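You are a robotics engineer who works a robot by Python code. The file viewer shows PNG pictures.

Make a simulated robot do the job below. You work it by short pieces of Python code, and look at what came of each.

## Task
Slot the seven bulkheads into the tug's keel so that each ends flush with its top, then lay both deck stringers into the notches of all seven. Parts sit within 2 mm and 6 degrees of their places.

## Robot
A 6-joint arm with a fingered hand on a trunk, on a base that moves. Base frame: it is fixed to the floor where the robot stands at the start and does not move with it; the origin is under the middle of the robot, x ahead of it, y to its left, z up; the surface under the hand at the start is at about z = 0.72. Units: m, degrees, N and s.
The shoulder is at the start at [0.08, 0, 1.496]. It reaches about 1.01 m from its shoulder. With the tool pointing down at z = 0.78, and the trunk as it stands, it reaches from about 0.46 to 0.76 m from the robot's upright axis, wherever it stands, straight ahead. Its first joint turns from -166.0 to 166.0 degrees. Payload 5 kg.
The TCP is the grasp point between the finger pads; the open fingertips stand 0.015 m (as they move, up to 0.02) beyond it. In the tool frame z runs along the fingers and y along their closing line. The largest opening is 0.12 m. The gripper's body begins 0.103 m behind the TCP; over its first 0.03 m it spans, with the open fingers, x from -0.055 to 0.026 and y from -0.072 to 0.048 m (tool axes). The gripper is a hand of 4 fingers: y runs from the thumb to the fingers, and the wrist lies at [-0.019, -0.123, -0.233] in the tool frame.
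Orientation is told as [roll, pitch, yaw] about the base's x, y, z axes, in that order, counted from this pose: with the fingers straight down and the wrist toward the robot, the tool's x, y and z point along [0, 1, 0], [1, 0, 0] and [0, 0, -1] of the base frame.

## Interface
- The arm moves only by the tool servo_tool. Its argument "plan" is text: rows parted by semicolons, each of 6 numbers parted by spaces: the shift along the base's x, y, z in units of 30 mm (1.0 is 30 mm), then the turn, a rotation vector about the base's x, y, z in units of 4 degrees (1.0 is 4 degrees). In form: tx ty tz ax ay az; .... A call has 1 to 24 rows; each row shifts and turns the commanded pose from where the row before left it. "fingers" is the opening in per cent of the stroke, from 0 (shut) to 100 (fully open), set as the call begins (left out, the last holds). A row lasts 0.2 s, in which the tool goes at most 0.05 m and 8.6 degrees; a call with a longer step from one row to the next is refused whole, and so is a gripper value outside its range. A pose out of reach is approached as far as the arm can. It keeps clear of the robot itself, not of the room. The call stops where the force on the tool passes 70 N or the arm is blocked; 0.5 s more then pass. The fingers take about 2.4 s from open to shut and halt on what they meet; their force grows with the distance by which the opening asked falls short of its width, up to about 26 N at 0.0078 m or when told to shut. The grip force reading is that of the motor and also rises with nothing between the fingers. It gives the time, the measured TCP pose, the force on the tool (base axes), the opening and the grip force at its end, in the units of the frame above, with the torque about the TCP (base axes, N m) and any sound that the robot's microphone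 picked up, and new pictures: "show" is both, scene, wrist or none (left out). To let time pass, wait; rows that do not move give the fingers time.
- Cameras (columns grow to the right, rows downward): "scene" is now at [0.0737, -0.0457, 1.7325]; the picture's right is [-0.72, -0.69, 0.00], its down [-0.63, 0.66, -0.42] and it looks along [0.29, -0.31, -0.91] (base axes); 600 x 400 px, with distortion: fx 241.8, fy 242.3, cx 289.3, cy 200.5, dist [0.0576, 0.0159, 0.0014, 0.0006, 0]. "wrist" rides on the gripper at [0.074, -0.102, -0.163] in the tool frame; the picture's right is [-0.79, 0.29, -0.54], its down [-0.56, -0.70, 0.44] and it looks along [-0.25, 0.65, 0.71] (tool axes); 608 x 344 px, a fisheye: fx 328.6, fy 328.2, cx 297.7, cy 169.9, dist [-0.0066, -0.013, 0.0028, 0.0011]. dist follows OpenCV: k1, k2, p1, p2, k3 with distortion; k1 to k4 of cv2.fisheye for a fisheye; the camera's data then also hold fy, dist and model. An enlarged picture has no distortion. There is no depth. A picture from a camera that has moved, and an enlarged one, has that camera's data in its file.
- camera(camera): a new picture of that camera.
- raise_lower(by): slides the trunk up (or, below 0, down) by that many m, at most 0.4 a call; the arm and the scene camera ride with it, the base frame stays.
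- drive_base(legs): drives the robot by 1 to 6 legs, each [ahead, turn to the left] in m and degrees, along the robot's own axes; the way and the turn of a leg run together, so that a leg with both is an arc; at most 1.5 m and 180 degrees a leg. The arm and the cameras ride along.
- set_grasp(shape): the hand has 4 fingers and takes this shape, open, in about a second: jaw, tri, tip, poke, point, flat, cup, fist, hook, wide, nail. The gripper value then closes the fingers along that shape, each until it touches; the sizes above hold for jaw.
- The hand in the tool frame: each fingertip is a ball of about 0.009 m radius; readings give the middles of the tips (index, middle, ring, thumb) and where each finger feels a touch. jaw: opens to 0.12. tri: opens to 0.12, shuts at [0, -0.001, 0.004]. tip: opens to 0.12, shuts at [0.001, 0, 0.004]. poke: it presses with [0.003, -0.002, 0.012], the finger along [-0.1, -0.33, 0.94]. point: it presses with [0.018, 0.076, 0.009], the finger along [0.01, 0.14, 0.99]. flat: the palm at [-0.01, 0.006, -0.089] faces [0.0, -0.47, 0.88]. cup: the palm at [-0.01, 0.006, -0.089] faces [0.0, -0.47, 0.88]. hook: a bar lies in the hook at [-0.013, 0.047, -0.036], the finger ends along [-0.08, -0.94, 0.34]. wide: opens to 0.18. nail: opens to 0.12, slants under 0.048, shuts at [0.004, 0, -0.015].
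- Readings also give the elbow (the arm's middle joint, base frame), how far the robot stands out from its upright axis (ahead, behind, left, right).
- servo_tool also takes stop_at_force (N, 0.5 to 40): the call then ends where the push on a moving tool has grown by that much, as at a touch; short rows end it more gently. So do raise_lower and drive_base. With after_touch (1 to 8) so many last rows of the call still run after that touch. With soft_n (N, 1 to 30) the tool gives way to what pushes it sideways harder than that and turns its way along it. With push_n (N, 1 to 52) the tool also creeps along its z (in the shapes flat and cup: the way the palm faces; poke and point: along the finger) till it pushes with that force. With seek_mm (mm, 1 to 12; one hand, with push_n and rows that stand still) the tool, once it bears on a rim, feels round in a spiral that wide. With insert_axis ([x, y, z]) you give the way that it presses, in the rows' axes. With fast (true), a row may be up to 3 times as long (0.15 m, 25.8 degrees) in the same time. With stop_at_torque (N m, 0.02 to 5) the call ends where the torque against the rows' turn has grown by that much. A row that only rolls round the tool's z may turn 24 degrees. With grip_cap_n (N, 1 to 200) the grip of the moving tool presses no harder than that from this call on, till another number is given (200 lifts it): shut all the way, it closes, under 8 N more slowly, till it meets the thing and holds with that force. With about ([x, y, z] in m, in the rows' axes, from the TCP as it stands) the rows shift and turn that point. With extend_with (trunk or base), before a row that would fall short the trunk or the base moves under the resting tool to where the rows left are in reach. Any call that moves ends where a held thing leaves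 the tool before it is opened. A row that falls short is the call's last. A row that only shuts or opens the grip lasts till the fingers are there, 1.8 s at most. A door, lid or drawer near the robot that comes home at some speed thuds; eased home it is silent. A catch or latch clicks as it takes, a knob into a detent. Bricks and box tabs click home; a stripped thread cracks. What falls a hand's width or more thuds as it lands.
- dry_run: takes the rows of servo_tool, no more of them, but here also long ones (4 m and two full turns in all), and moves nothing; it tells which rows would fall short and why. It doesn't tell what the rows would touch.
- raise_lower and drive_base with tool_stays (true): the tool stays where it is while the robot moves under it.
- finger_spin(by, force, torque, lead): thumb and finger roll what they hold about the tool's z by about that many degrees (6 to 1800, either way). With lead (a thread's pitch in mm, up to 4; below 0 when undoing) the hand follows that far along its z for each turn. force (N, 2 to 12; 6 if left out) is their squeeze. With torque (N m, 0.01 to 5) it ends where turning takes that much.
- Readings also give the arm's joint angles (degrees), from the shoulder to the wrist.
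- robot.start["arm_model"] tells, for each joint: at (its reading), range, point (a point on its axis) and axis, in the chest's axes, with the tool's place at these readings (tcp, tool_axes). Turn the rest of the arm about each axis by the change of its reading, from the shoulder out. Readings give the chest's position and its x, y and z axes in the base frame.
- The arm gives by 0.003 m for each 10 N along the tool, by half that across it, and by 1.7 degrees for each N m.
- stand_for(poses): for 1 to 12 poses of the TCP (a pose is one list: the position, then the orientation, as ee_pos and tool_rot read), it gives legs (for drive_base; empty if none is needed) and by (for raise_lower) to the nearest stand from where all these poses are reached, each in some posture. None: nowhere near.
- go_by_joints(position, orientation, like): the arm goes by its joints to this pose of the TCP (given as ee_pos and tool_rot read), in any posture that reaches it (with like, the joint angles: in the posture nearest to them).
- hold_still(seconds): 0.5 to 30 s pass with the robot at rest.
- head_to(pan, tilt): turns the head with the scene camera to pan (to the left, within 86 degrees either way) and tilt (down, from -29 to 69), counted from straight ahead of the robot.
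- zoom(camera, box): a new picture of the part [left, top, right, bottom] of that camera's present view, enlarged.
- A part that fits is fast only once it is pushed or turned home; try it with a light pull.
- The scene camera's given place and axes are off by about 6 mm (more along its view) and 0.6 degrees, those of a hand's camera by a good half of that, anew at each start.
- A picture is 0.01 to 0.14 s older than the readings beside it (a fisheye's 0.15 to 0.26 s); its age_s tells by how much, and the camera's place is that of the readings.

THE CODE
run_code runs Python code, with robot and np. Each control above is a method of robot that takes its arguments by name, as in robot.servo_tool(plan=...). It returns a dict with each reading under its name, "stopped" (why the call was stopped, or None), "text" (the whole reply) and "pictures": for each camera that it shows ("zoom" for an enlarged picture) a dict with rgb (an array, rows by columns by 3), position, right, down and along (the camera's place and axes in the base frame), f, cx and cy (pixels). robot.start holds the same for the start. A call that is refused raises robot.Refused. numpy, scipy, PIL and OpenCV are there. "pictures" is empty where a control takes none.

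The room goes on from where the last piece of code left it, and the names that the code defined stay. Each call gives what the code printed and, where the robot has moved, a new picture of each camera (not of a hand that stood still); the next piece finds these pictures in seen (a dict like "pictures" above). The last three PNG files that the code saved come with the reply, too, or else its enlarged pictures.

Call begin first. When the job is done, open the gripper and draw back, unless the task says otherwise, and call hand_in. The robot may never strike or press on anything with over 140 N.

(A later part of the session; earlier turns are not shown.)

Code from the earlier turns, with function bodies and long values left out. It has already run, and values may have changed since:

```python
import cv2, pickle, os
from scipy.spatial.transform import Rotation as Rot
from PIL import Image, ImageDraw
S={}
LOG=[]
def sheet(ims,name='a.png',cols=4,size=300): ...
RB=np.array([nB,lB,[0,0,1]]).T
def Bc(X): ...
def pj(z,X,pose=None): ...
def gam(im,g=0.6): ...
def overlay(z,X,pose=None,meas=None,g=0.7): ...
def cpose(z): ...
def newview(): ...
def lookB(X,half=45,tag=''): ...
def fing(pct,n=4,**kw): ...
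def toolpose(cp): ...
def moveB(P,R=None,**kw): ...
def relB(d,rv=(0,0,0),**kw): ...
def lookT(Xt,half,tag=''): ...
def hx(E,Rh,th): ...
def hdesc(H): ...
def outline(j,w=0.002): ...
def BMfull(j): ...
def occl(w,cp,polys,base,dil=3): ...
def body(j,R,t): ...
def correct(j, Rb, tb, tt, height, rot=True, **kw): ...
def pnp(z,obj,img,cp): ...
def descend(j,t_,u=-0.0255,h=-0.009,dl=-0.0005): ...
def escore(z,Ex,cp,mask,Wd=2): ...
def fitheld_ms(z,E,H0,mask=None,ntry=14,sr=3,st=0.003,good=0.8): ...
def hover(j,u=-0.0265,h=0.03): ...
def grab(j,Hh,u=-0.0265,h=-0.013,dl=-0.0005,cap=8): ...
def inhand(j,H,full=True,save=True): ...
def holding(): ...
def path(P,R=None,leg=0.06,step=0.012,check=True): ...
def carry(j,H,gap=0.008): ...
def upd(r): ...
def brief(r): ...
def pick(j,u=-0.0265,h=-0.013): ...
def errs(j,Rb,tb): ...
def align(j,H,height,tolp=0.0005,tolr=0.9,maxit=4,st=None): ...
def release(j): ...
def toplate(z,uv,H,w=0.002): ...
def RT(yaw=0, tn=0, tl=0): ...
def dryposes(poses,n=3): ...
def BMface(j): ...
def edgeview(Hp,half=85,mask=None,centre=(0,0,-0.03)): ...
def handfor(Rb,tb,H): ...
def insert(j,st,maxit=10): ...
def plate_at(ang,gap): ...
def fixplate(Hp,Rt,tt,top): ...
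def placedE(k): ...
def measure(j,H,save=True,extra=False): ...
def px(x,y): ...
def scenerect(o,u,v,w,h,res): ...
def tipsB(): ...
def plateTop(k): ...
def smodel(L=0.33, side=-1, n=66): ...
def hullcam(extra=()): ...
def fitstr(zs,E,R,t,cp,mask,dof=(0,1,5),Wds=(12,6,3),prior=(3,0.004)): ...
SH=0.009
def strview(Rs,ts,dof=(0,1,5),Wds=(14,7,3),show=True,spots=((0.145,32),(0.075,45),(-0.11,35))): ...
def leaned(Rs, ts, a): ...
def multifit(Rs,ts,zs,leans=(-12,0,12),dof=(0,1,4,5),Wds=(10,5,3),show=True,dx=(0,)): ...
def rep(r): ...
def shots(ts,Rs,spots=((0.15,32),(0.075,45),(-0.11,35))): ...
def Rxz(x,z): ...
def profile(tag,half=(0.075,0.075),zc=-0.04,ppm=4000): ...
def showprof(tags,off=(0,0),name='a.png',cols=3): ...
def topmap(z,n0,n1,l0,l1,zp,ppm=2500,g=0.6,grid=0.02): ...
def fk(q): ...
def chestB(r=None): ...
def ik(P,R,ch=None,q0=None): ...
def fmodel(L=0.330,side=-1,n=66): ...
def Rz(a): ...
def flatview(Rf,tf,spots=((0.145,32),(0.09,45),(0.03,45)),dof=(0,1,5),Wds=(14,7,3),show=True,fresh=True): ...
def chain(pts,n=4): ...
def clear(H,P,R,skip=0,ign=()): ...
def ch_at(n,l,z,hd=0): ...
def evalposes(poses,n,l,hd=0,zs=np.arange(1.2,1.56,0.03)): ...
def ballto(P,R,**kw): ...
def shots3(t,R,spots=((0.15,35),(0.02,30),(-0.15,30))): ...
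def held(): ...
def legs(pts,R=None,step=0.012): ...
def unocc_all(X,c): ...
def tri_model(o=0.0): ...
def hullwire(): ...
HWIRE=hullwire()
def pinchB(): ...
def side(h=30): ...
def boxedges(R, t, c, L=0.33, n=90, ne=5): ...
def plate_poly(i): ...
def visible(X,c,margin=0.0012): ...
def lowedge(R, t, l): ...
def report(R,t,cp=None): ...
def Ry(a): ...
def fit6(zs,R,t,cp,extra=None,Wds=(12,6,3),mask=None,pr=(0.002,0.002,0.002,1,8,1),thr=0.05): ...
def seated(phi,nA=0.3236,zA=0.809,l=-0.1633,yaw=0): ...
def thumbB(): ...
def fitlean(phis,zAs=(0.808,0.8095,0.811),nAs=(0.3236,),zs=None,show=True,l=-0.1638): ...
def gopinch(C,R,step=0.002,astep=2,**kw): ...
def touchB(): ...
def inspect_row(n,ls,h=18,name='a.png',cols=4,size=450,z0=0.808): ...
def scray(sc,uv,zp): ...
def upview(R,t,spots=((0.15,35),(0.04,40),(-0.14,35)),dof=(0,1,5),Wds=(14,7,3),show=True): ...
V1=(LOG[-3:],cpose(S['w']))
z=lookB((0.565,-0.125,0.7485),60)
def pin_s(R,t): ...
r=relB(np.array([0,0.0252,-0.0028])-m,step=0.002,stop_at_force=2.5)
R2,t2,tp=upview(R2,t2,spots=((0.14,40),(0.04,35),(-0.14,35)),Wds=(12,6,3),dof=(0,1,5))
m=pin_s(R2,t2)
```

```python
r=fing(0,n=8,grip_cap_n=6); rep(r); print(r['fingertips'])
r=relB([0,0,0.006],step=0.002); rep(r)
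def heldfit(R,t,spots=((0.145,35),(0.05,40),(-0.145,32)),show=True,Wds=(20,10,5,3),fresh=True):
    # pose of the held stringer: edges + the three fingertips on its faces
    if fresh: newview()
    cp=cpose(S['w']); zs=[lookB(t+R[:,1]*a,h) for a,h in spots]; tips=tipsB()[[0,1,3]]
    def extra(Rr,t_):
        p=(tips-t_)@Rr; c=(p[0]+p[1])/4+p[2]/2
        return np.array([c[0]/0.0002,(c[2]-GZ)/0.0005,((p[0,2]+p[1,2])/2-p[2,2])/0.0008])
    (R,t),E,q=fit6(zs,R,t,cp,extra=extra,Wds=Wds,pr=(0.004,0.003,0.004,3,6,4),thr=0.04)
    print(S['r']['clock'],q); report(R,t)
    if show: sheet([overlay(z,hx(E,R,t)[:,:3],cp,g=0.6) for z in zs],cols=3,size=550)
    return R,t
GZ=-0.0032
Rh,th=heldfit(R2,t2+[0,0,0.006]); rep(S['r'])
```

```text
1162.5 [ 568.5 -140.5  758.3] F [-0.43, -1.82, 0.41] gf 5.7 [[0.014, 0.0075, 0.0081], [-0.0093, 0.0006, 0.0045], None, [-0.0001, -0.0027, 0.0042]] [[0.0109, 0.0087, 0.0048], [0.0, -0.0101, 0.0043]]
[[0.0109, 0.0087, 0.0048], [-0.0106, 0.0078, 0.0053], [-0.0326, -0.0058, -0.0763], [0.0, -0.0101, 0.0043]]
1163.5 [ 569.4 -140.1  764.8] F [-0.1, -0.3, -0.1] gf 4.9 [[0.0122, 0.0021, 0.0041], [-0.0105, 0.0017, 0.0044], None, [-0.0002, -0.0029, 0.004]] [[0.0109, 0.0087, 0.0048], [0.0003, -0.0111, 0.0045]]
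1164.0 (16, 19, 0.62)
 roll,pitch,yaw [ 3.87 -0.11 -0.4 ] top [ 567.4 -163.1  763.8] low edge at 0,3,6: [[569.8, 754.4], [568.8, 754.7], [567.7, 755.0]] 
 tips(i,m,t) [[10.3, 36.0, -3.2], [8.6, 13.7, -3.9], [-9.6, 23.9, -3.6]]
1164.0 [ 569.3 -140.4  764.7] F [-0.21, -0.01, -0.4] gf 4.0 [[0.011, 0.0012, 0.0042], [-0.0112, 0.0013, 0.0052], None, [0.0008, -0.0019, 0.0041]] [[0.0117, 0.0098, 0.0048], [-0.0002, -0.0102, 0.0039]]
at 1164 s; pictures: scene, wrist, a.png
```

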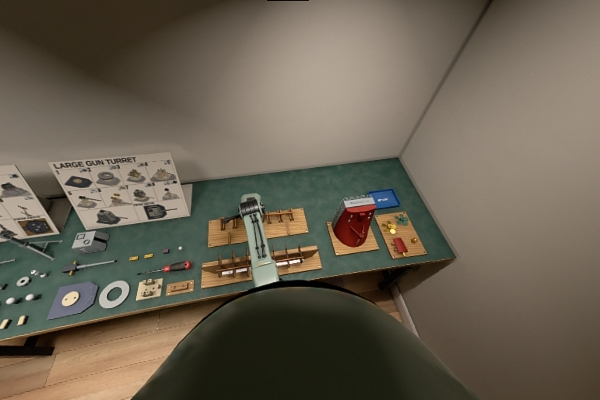

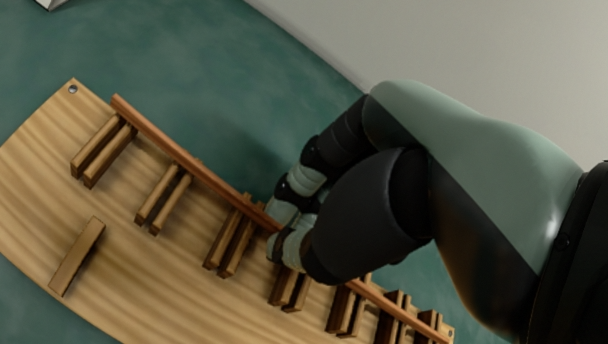

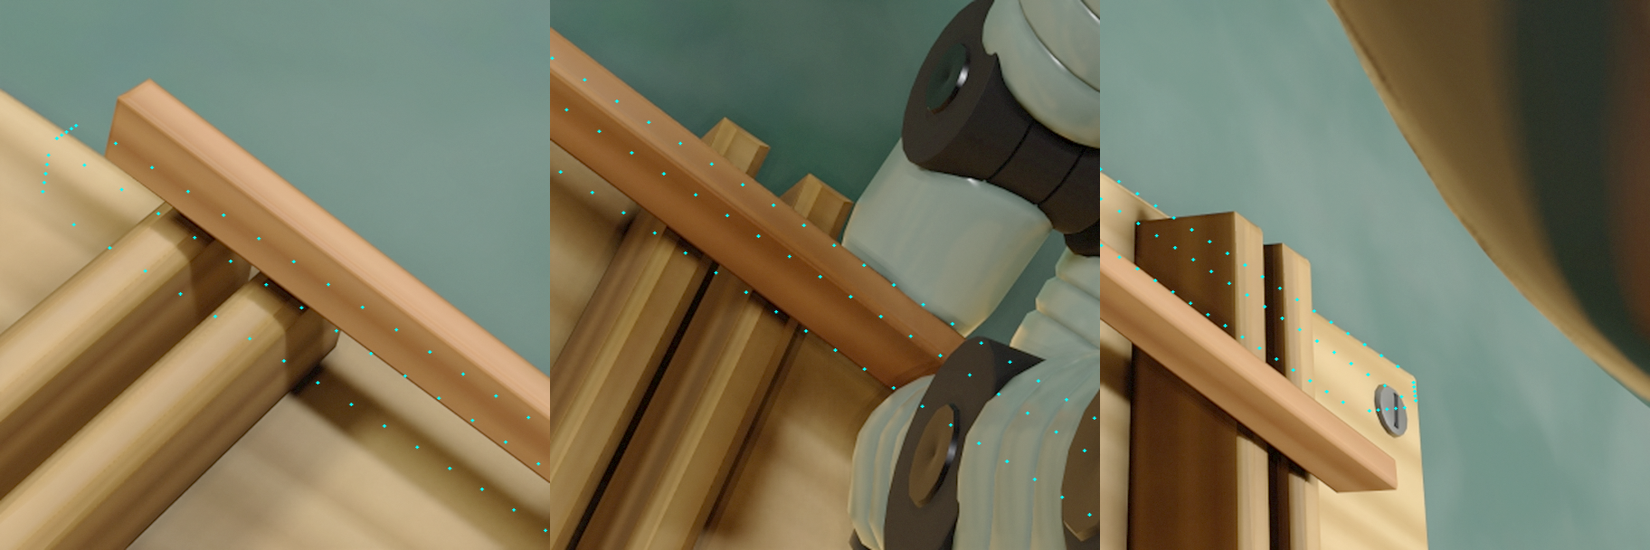

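```python
def orange(z):
    a=cv2.GaussianBlur(z['rgb'].astype(np.float32),(0,0),1.5); return (a[...,0]-a[...,1])/(a[...,0]+a[...,1]+8)
def coarse(zs,R,t,cp,pc):
    os_=[orange(z) for z in zs]; y=np.linspace(-0.163,0.163,110); best=None
    side=-1 if (cp[1]-t)@R[:,0]<0 else 1
    for yaw in np.arange(-7,7.01,0.25):
        for pit in np.arange(-3,3.01,0.5):
            Q=R@Rot.from_euler('zx',[yaw,pit],degrees=True).as_matrix()@R.T; R_=Q@R; t_=pc+Q@(t-pc); s=0
            for pts,w in ((np.c_[y*0,y,y*0],1),(np.c_[y*0+side*0.002,y,y*0-0.003],1),(np.c_[y*0+side*0.002,y,y*0-0.0075],1),(np.array([[0,0.168,0],[0,-0.168,0],[side*0.002,0.168,-0.004],[side*0.002,-0.168,-0.002]]),-3),(np.array([[0,0.1635,0],[0,-0.1635,0]]),4)):
                X=pts@R_.T+t_
                for z,o in zip(zs,os_):
                    uv=np.round(pj(z,X,cp)).astype(int); ok=(uv[:,0]>=0)&(uv[:,0]<o.shape[1])&(uv[:,1]>=0)&(uv[:,1]<o.shape[0])
                    s+=w*np.clip(o[uv[ok,1],uv[ok,0]]-0.19,-0.04,0.04).sum()
            s-=0.01*pit**2
            if best is None or s>best[0]: best=(s,R_,t_,yaw,pit)
    return best
def heldfit(R,t,spots=((0.145,42),(0.05,40),(-0.145,40)),show=True,Wds=(10,5,3),fresh=True,co=True):
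    if fresh: newview()
    cp=cpose(S['w']); zs=[lookB(t+R[:,1]*a,h) for a,h in spots]; tips=tipsB()[[0,1,3]]
    if co: s,R,t,yw,pt=coarse(zs,R,t,cp,pinchB())
    def extra(Rr,t_):
        p=(tips-t_)@Rr; c=(p[0]+p[1])/4+p[2]/2
        return np.array([c[0]/0.0002,(c[2]-GZ)/0.0005,((p[0,2]+p[1,2])/2-p[2,2])/0.0008])
    (R,t),E,q=fit6(zs,R,t,cp,extra=extra,Wds=Wds,pr=(0.004,0.003,0.004,3,6,4),thr=0.04)
    print(S['r']['clock'],q); report(R,t)
    if show: sheet([overlay(z,hx(E,R,t)[:,:3],cp,g=0.6) for z in zs],cols=3,size=550)
    Rt_,tt=toolpose(cp); S['rel']=(Rt_.T@R,Rt_.T@(t-tt))
    return R,t
def predicted():
    newview(); Rt_,tt=toolpose(cpose(S['w'])); return Rt_@S['rel'][0],tt+Rt_@S['rel'][1]
o=orange(LOG[-3]); print([round(float(o[int(v*o.shape[0]/550),int(u*o.shape[1]/550)]),2) for u,v in ((300,210),(300,260),(100,300),(100,500),(400,100),(350,480))])
Rh,th=heldfit(R2,t2+[0,0,0.0062],fresh=False)
upd(robot.hold_still(seconds=3)); Rh,th=heldfit(Rh,th)
```

```text
[0.15, 0.26, 0.12, 0.18, -0.15, 0.11]
1164.0 (125, 126, 0.32)
 roll,pitch,yaw [ 2.75  0.81 -3.48] top [ 565.7 -163.8  762.6] low edge at 0,3,6: [[576.6, 755.7], [567.1, 753.5], [557.6, 751.3]] 
 tips(i,m,t) [[9.9, 37.2, -2.8], [9.4, 14.8, -3.0], [-9.3, 24.0, -2.6]]
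1167.5 (28, 32, 0.71)
 roll,pitch,yaw [ 2.17  2.28 -3.56] top [ 565.6 -163.9  761.3] low edge at 0,3,6: [[576.8, 758.4], [567.1, 752.2], [557.4, 746.0]] 
 tips(i,m,t) [[10.0, 37.3, -2.6], [9.5, 14.9, -2.2], [-9.2, 24.1, -1.8]]
at 1168 s; pictures: scene, wrist, a.png
```

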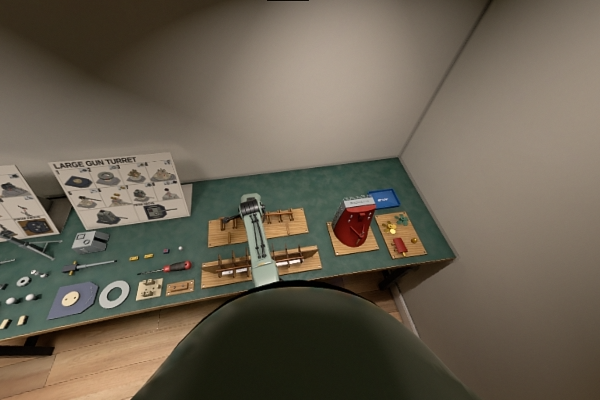

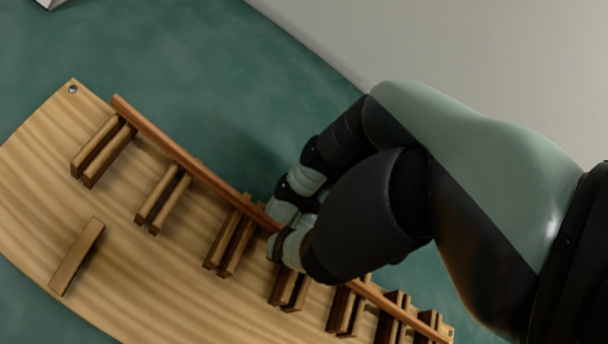

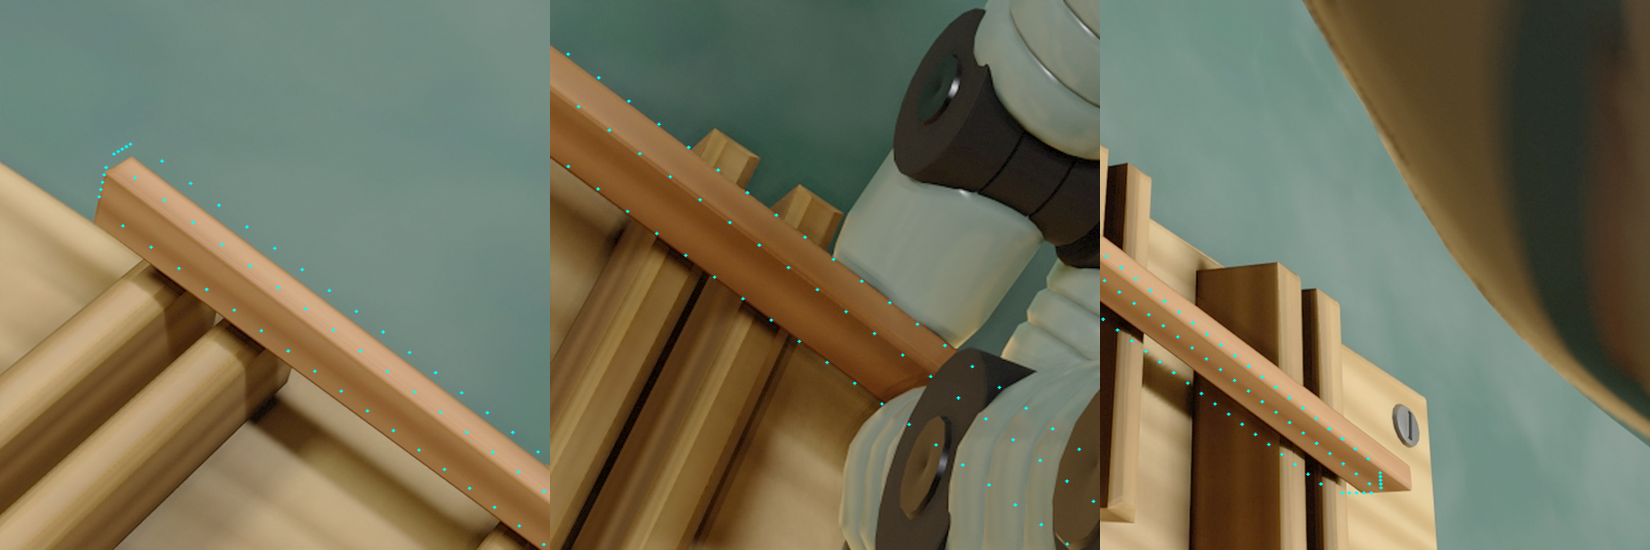

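```python
def heldfit(R,t,spots=((0.145,42),(0.05,40),(-0.145,40)),show=True,fresh=True,zs=None):
    if fresh: newview()
    cp=cpose(S['w']); zs=zs or [lookB(t+R[:,1]*a,h) for a,h in spots]; tips=tipsB()[[0,1,3]]; pc=pinchB()
    def extra(Rr,t_):
        p=(tips-t_)@Rr; c=(p[0]+p[1])/4+p[2]/2
        return np.array([c[0]/0.0002,(c[2]-GZ)/0.0005,((p[0,2]+p[1,2])/2-p[2,2])/0.0008])
    best=None
    for yaw,pit in [(0,0)]+[(y,p) for y in (1,-1,2,-2,3,-3,4,-4,5,-5) for p in (0,)]+[(y,p) for p in (1,-1,2,-2) for y in (0,1,-1,2,-2,3,-3)]:
        Q=R@Rot.from_euler('zx',[yaw,pit],degrees=True).as_matrix()@R.T
        (R_,t_),E,q=fit6(zs,Q@R,pc+Q@(t-pc),cp,extra=extra,Wds=(14,7,3),pr=(0.004,0.003,0.004,3,6,4),thr=0.04)
        if best is None or q[0]>best[3][0]: best=(R_,t_,E,q)
        if best[3][0]>=85 and best[3][2]<0.5: break
    R,t,E,q=best; print(S['r']['clock'],q); report(R,t)
    if show: sheet([overlay(z,hx(E,R,t)[:,:3],cp,g=0.6) for z in zs],cols=3,size=550)
    Rt_,tt=toolpose(cp); S['rel']=(Rt_.T@R,Rt_.T@(t-tt))
    return R,t
GZ=-0.0029
Rh,th=heldfit(Rot.from_euler('yxz',[2.75,0.8,-3.5],degrees=True).as_matrix(),np.array([0.5657,-0.1638,0.7626]),fresh=False)
def want(Rw,tw):
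    # tool pose (as the readings tell it) that puts the held stringer at Rw, tw
    Rt_,tt=toolpose(cpose(S['w'])); Rtool=Rw@S['rel'][0].T; P=tw-Rtool@S['rel'][1]
    return P+(Bc(S['p'])-tt),Rtool@Rt_.T@(RB.T@S['R'])
def leanpose(phi,nA,zA,l=-0.1653):
    # leaning away from the keel by phi, lowest long edge at (nA,zA)
    R=Ry(phi); return R,np.array([nA,l,zA])-R@np.array([0.002,0,-SH])
P0,R0_=want(*leanpose(0,0.55,0.845)); P1,R1_=want(*leanpose(30,0.3645,0.835))
print(P0,P1,dryposes([(Bc(S['p'])+[0,0,0.03],RB.T@S['R']),(P0,R0_),(P1,R1_)],n=5))
```

```text
1167.5 (133, 134, 0.37)
 roll,pitch,yaw [ 2.74  0.74 -3.55] top [ 565.7 -163.7  762.5] low edge at 0,3,6: [[576.9, 755.4], [567.2, 753.4], [557.5, 751.4]] 
 tips(i,m,t) [[9.8, 37.1, -2.7], [9.4, 14.7, -2.9], [-9.3, 23.9, -2.5]]
[ 0.5499 -0.1419  0.8559] [ 0.37   -0.1419  0.8451] every row is in reach
at 1168 s; pictures: scene, wrist, a.png
```

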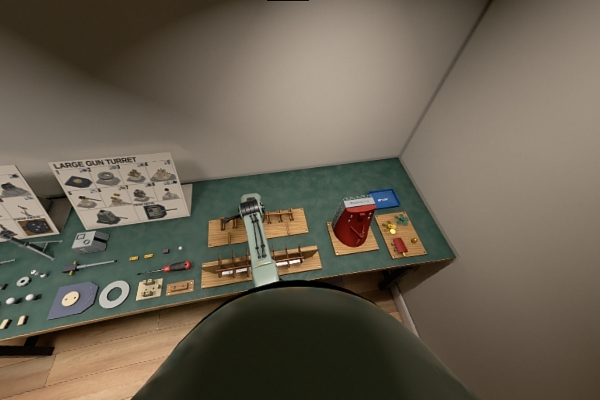

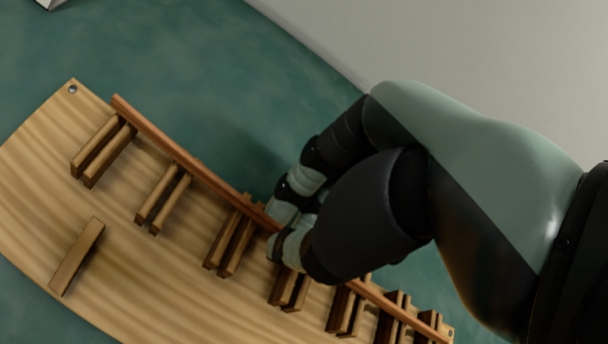

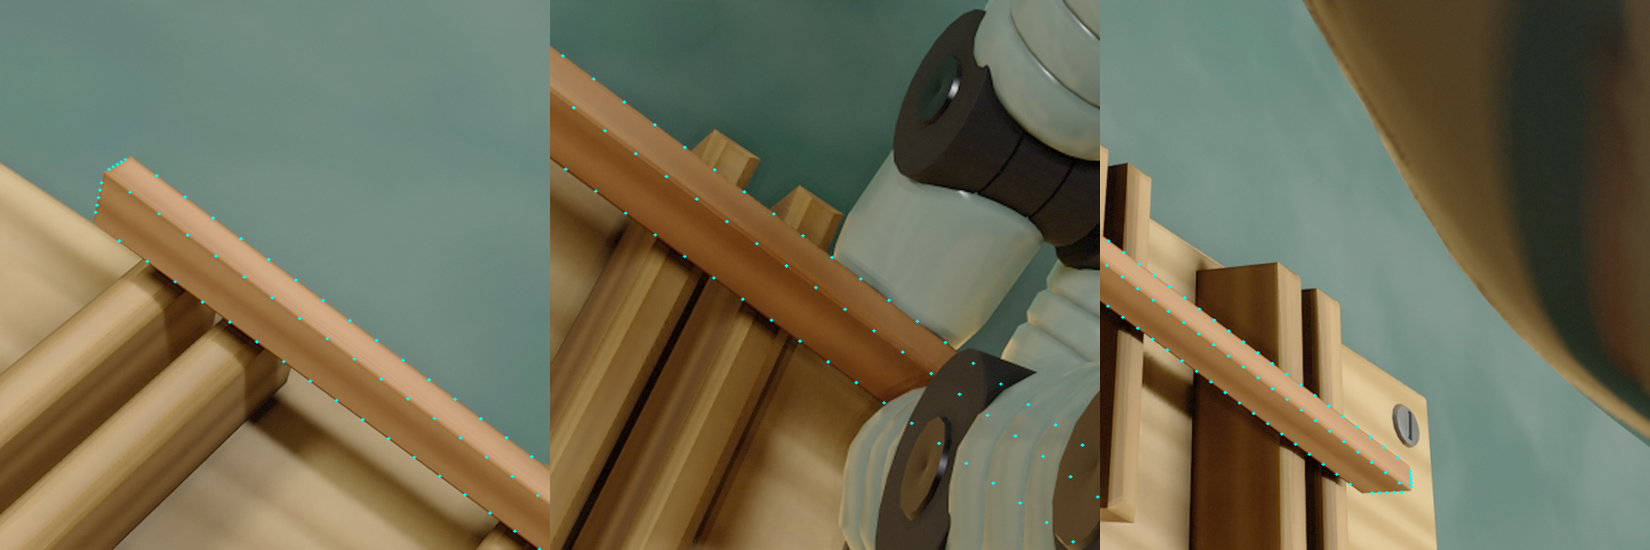

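```python
ok=legs([Bc(S['p'])+[0,0,0.03]],None,step=0.008)
if ok: ok=legs([P0],R0_,step=0.012)
if ok: ok=legs([(P0+P1)/2+[0,0,0.004]],Ry(15)@R0_,step=0.012)
if ok: ok=legs([P1],R1_,step=0.010)
print(S['r']['joint angles'])
Rh,th=heldfit(*predicted(),fresh=False)
zs=LOG[-3:]; sheet([overlay(z,HWIRE,cpose(S['w']),g=0.6) for z in zs],name='b.png',cols=3,size=600)
```

```text
1168.7 [ 567.4 -138.2  794.6] F [-0.5, 0.0, -0.4] gf 4.2 [[0.0116, 0.0024, 0.0036], [-0.0113, 0.0013, 0.0046], None, [-0.0002, -0.0018, 0.004]] [[0.0117, 0.0098, 0.0048], [-0.0002, -0.0102, 0.0039]]
1170.2 [ 549.4 -142.3  857.3] F [-0.1, 0.7, 0.2] gf 3.9 [[0.0102, 0.0018, 0.0036], [-0.0115, 0.0008, 0.0052], None, [0.0002, -0.0025, 0.0036]] [[0.0117, 0.0098, 0.0048], [-0.0002, -0.0102, 0.0039]]
1172.3 [ 459.2 -143.2  853.1] F [-0.2, -0.1, 0.8] gf 3.9 [[0.0112, 0.0013, 0.0045], [-0.0111, 0.0009, 0.0061], None, [0.0003, -0.0032, 0.0052]] [[0.0121, 0.0091, 0.0056], [0.0001, -0.0105, 0.0037]]
1174.5 [ 371.2 -140.1  844.3] F [0.3, 0.0, 0.1] gf 4.7 [[0.0112, 0.0022, 0.0038], [-0.0105, 0.0007, 0.0052], None, [0.0004, -0.0016, 0.0055]] [[0.0109, 0.0098, 0.0053], [0.0007, -0.0103, 0.0042]]
[-16.2, 4.2, 0.0, 99.7, 0.6, -94.2, 3.2]
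1175.0 (106, 110, 0.41)
 roll,pitch,yaw [30.2   2.08  0.69] top [ 369.8 -164.4  842.3] low edge at 0,3,6: [[365.1, 839.2], [367.0, 833.5], [368.9, 827.9]] 
 tips(i,m,t) [[10.2, 36.1, -3.0], [9.3, 14.9, -2.8], [-9.6, 25.3, -2.4]]
at 1175 s; pictures: scene, wrist, a.png, b.png
```

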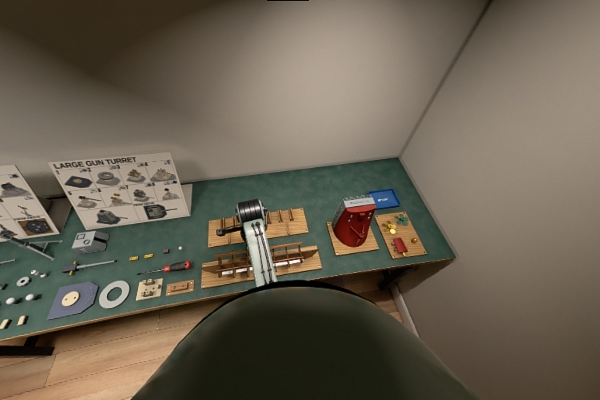

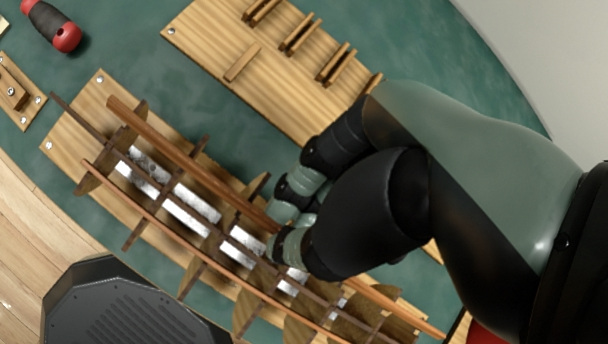

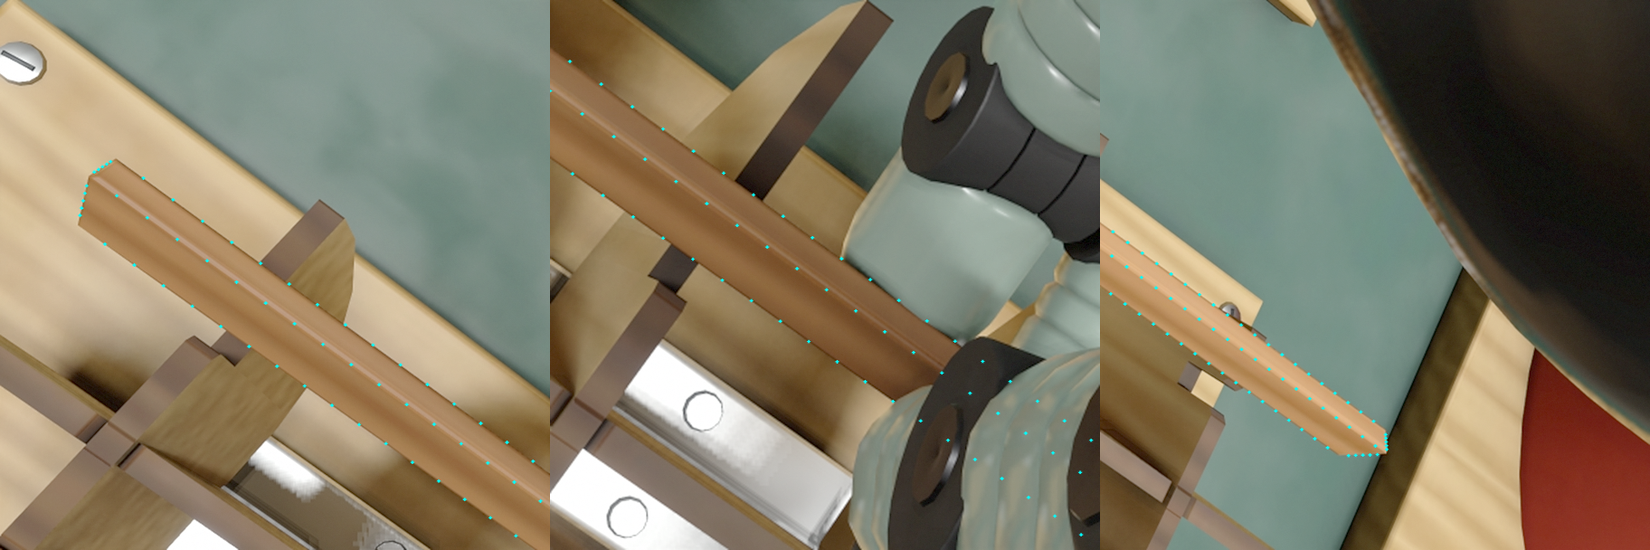

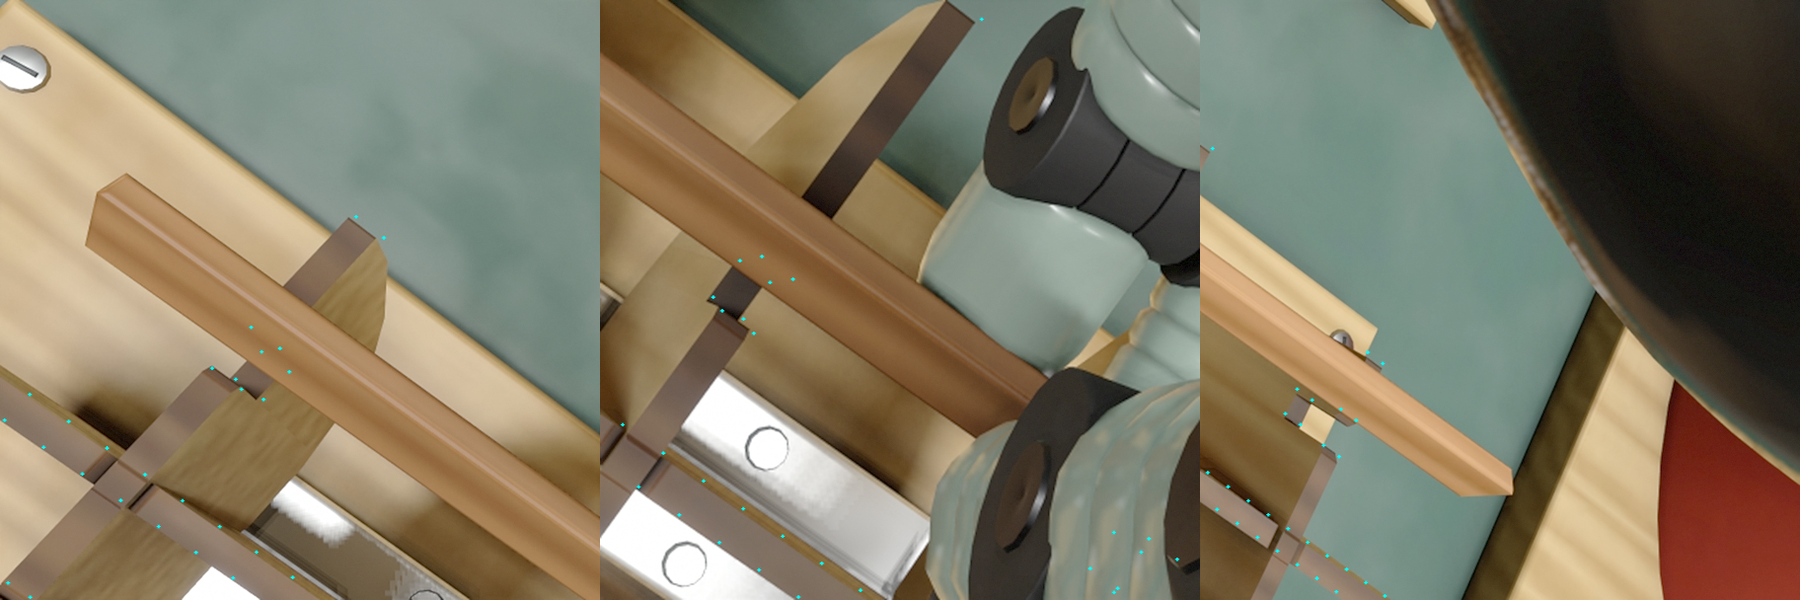

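```python
P,R=want(*leanpose(30,0.3635,0.8165)); print(P)
r=moveB(P,R,step=0.003,astep=1,stop_at_force=3); rep(r)
Rh,th=heldfit(*predicted(),fresh=False)
zs=LOG[-3:]; sheet([overlay(z,HWIRE,cpose(S['w']),g=0.6) for z in zs],name='b.png',cols=3,size=600)
```

```text
[ 0.3683 -0.141   0.8264]
1176.9 [ 368.  -139.9  826.9] F [0.5, 1.1, 0.4] gf 3.9 [[0.0111, 0.0017, 0.0042], [-0.0105, 0.0005, 0.0051], None, [-0.0005, -0.0021, 0.0051]] [[0.0109, 0.0098, 0.0053], [0.0007, -0.0103, 0.0042]]
1177.4 (113, 119, 0.37)
 roll,pitch,yaw [29.94  0.05  0.21] top [ 365.6 -164.7  825. ] low edge at 0,3,6: [[362.3, 816.3], [362.8, 816.2], [363.4, 816.0]] 
 tips(i,m,t) [[10.1, 36.1, -2.9], [9.3, 14.8, -2.7], [-9.6, 25.2, -2.3]]
at 1177 s; pictures: scene, wrist, a.png, b.png
```

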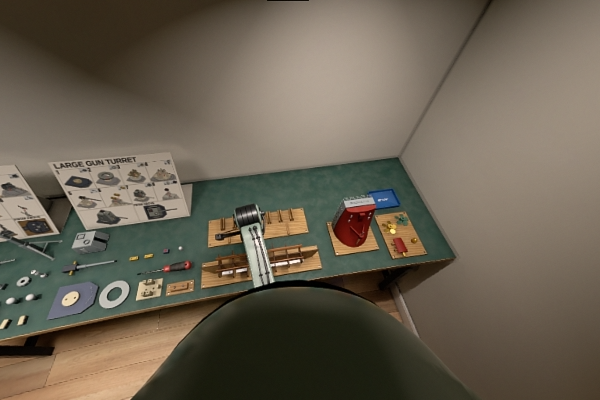

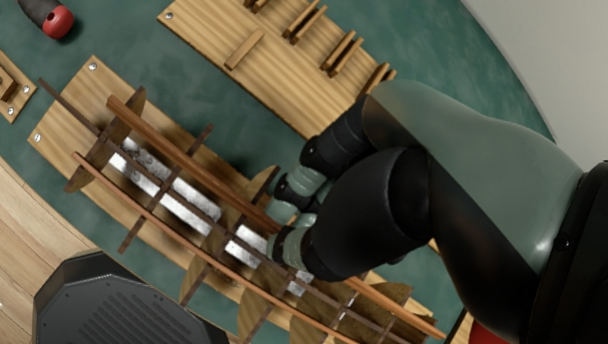

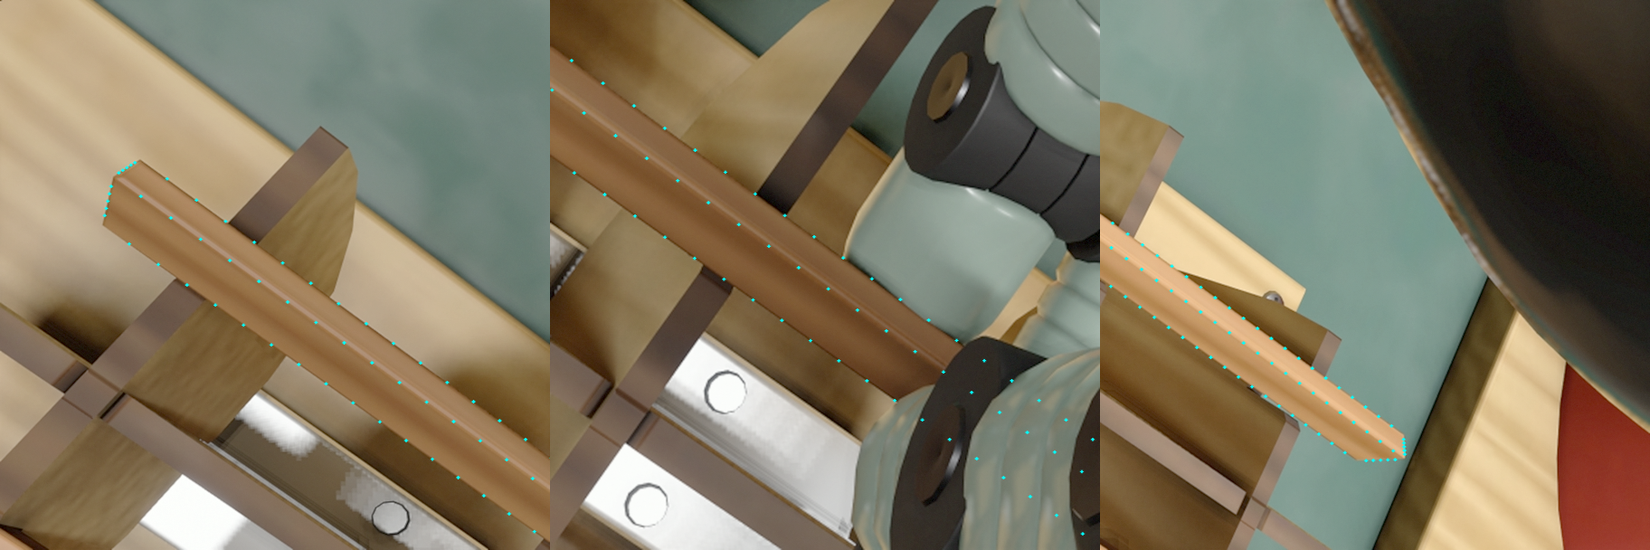

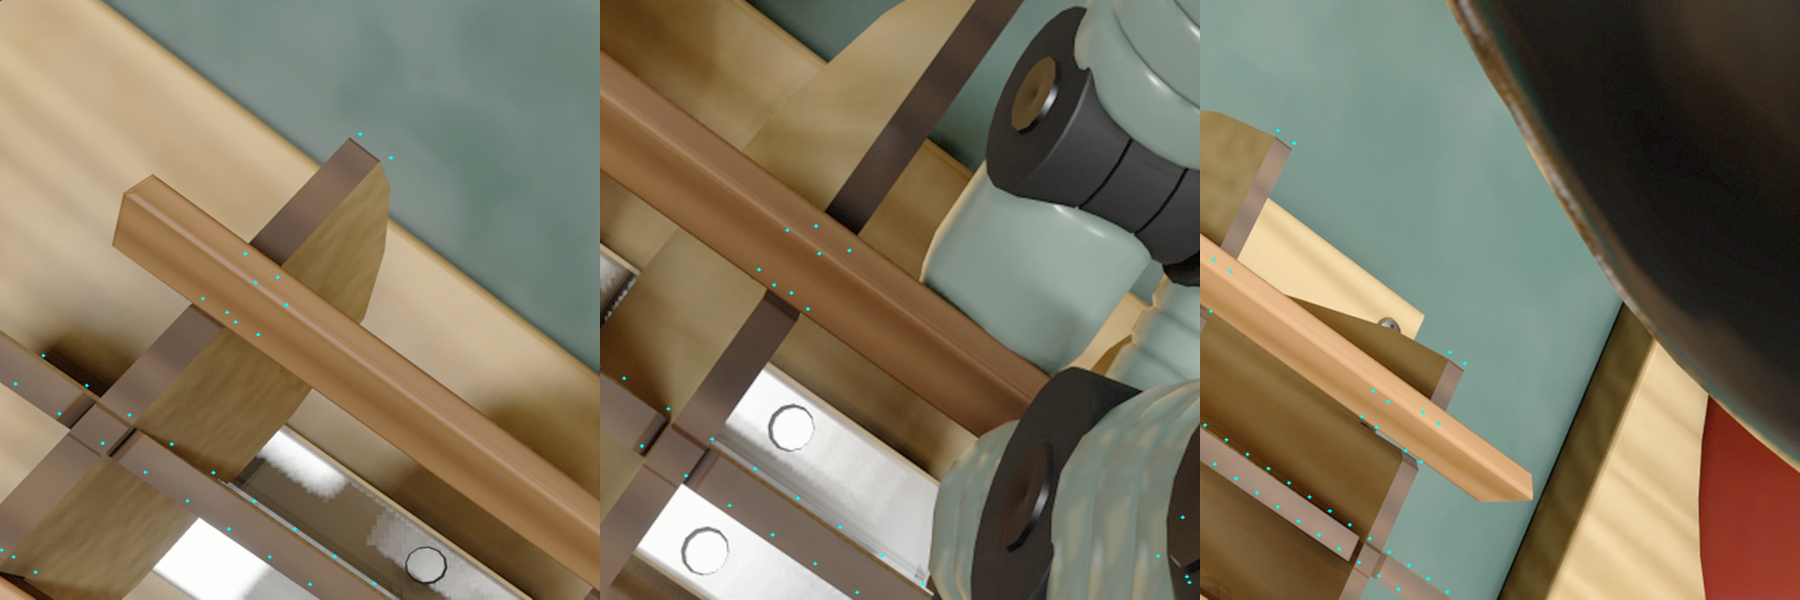

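```python
r=relB([0.0007,-0.0004,-0.0082],(0,0,-0.2),step=0.001,astep=0.5,stop_at_force=2.5); rep(r)
Rh,th=heldfit(*predicted(),fresh=False); rep(S['r']); print(touchB())
zs=LOG[-3:]; sheet([gam(z['rgb'],0.6) for z in zs],name='b.png',cols=3,size=600)
```

```text
1179.4 [ 369.4 -141.8  819.5] F [0.0, -0.1, 0.3] gf 4.1 [[0.0111, 0.0016, 0.0043], [-0.0105, 0.0008, 0.0044], None, [-0.0004, -0.0016, 0.0058]] [[0.0109, 0.0098, 0.0053], [0.0007, -0.0103, 0.0042]]
1179.9 (108, 119, 0.3)
 roll,pitch,yaw [30.09 -0.02  0.09] top [ 367.4 -165.7  817.5] low edge at 0,3,6: [[364.4, 808.6], [364.6, 808.7], [364.9, 808.7]] 
 tips(i,m,t) [[10.1, 36.1, -2.9], [9.3, 14.9, -2.8], [-9.6, 25.2, -2.3]]
1179.9 [ 369.5 -141.8  819.4] F [-0.1, -0.27, 0.0] gf 4.2 [[0.0112, 0.0026, 0.0029], [-0.0106, 0.0006, 0.0055], None, [-0.0003, -0.0015, 0.0048]] [[0.0109, 0.0098, 0.0053], [0.0007, -0.0103, 0.0042]]
[[369.3, -129.5, 815.3], [367.5, -151.4, 814.3], None, [365.5, -141.2, 815.7]]
at 1180 s; pictures: scene, wrist, a.png, b.png
```

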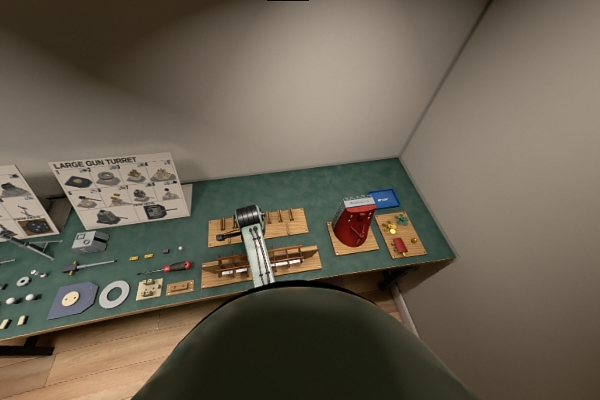

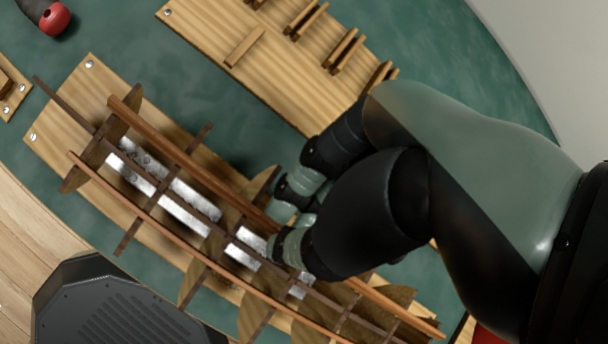

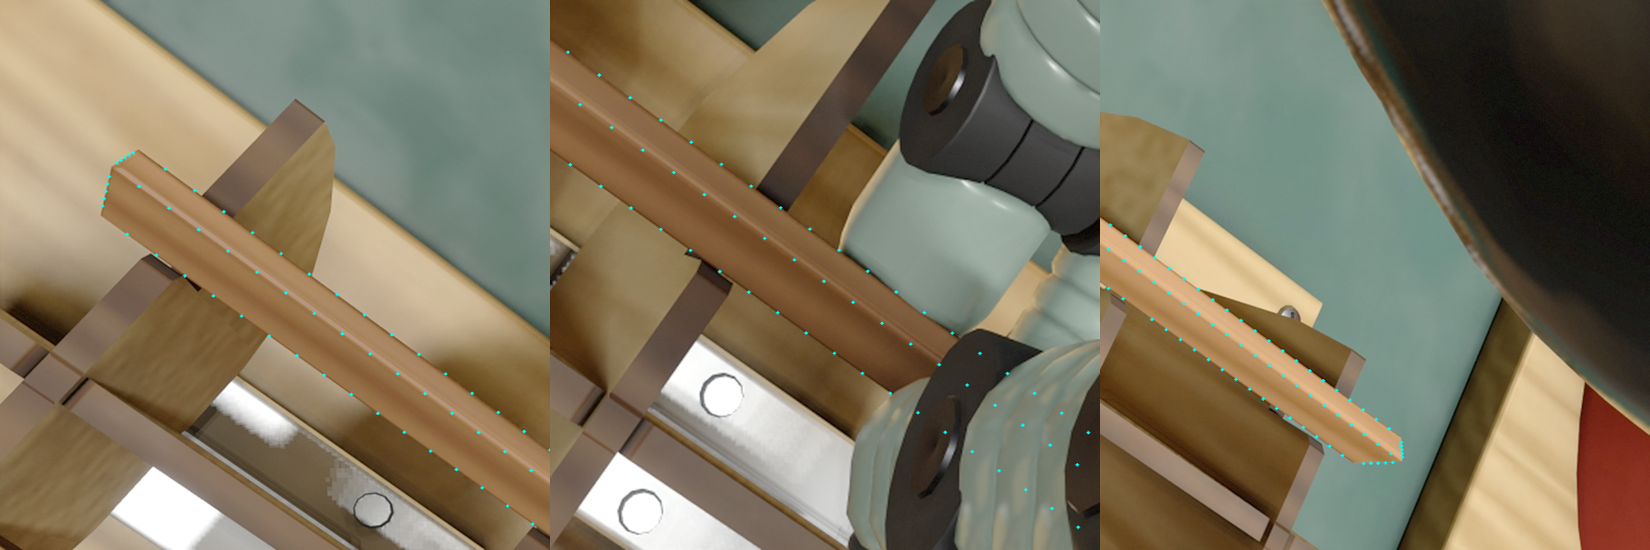

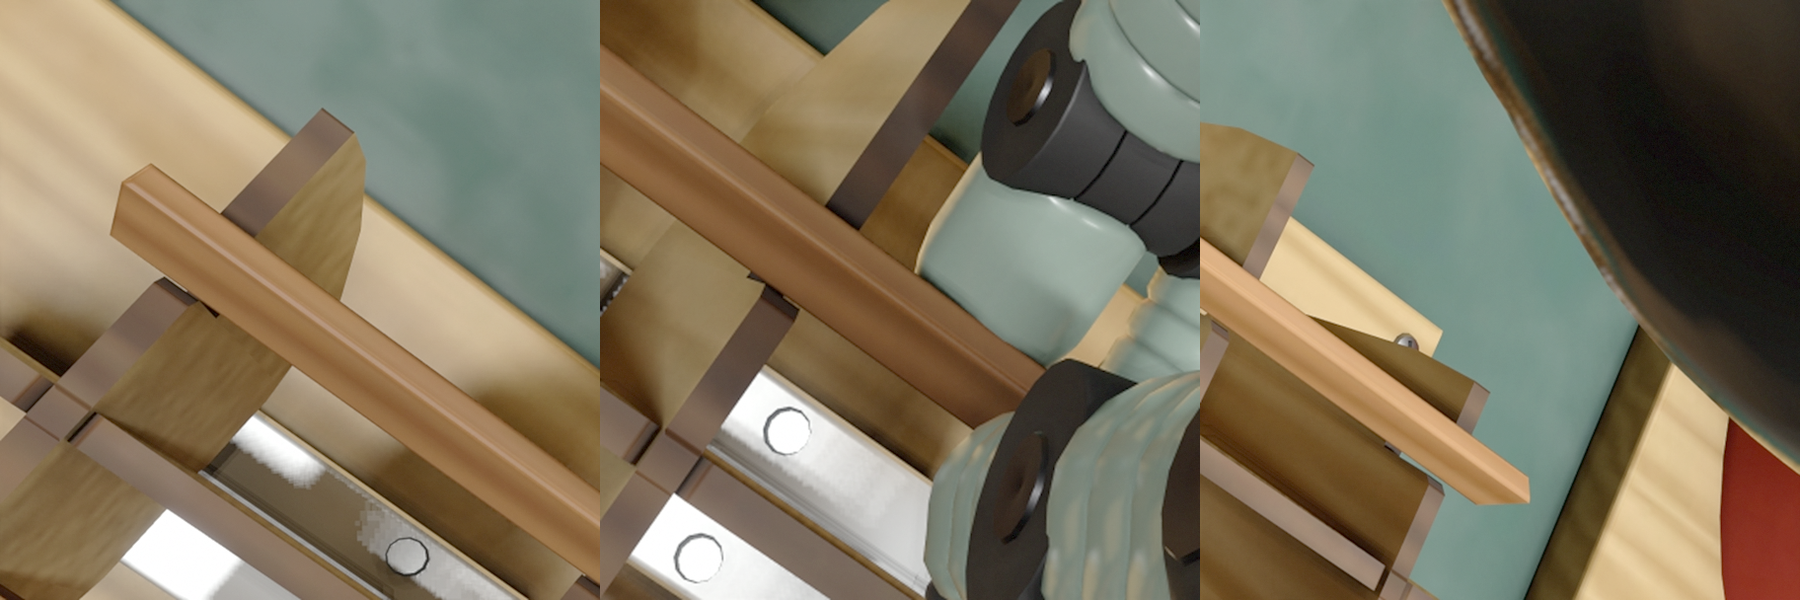

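```python
for phi,nA,zA in ((21,0.3644,0.8073),(13,0.3645,0.8066)):
    P,R=want(*leanpose(phi,nA,zA)); r=moveB(P,R,step=0.001,astep=1.5,stop_at_force=3); rep(r)
    Rh,th=heldfit(*predicted(),fresh=False); rep(S['r']); print(touchB())
    if r['stopped']: break
zs=LOG[-3:]; sheet([gam(z['rgb'],0.6) for z in zs],name='b.png',cols=3,size=600)
```

```text
!! 1182.1 stopped in row 7: the force on the tool changed by as much as was asked; the commanded pos {}
1182.1 [ 367.3 -142.1  818.5] F [0.7, -0.9, 2.3] gf 5.3 [[0.0103, 0.0015, 0.0041], [-0.0102, 0.0013, 0.005], None, [0.0, -0.0014, 0.0041]] [[0.0119, 0.0091, 0.005], [0.0007, -0.0103, 0.0042]]
1182.7 (113, 119, 0.45)
 roll,pitch,yaw [21.23 -0.64 -0.23] top [ 366.1 -164.5  817.6] low edge at 0,3,6: [[365.3, 806.7], [364.7, 808.5], [364.1, 810.2]] 
 tips(i,m,t) [[9.4, 36.9, -3.6], [9.4, 13.7, -3.6], [-9.5, 25.0, -3.1]]
1182.7 [ 368.4 -139.8  818.4] F [0.88, -0.48, 1.86] gf 3.8 [[0.0098, 0.0017, 0.0039], [-0.0113, 0.0011, 0.0041], None, [0.0001, -0.0027, 0.0041]] [[0.0119, 0.0091, 0.005], [0.0007, -0.0103, 0.0042]]
[[367.2, -130.0, 813.9], [367.5, -151.1, 814.6], None, [363.4, -139.8, 815.5]]
at 1183 s; pictures: scene, wrist, a.png, b.png
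```

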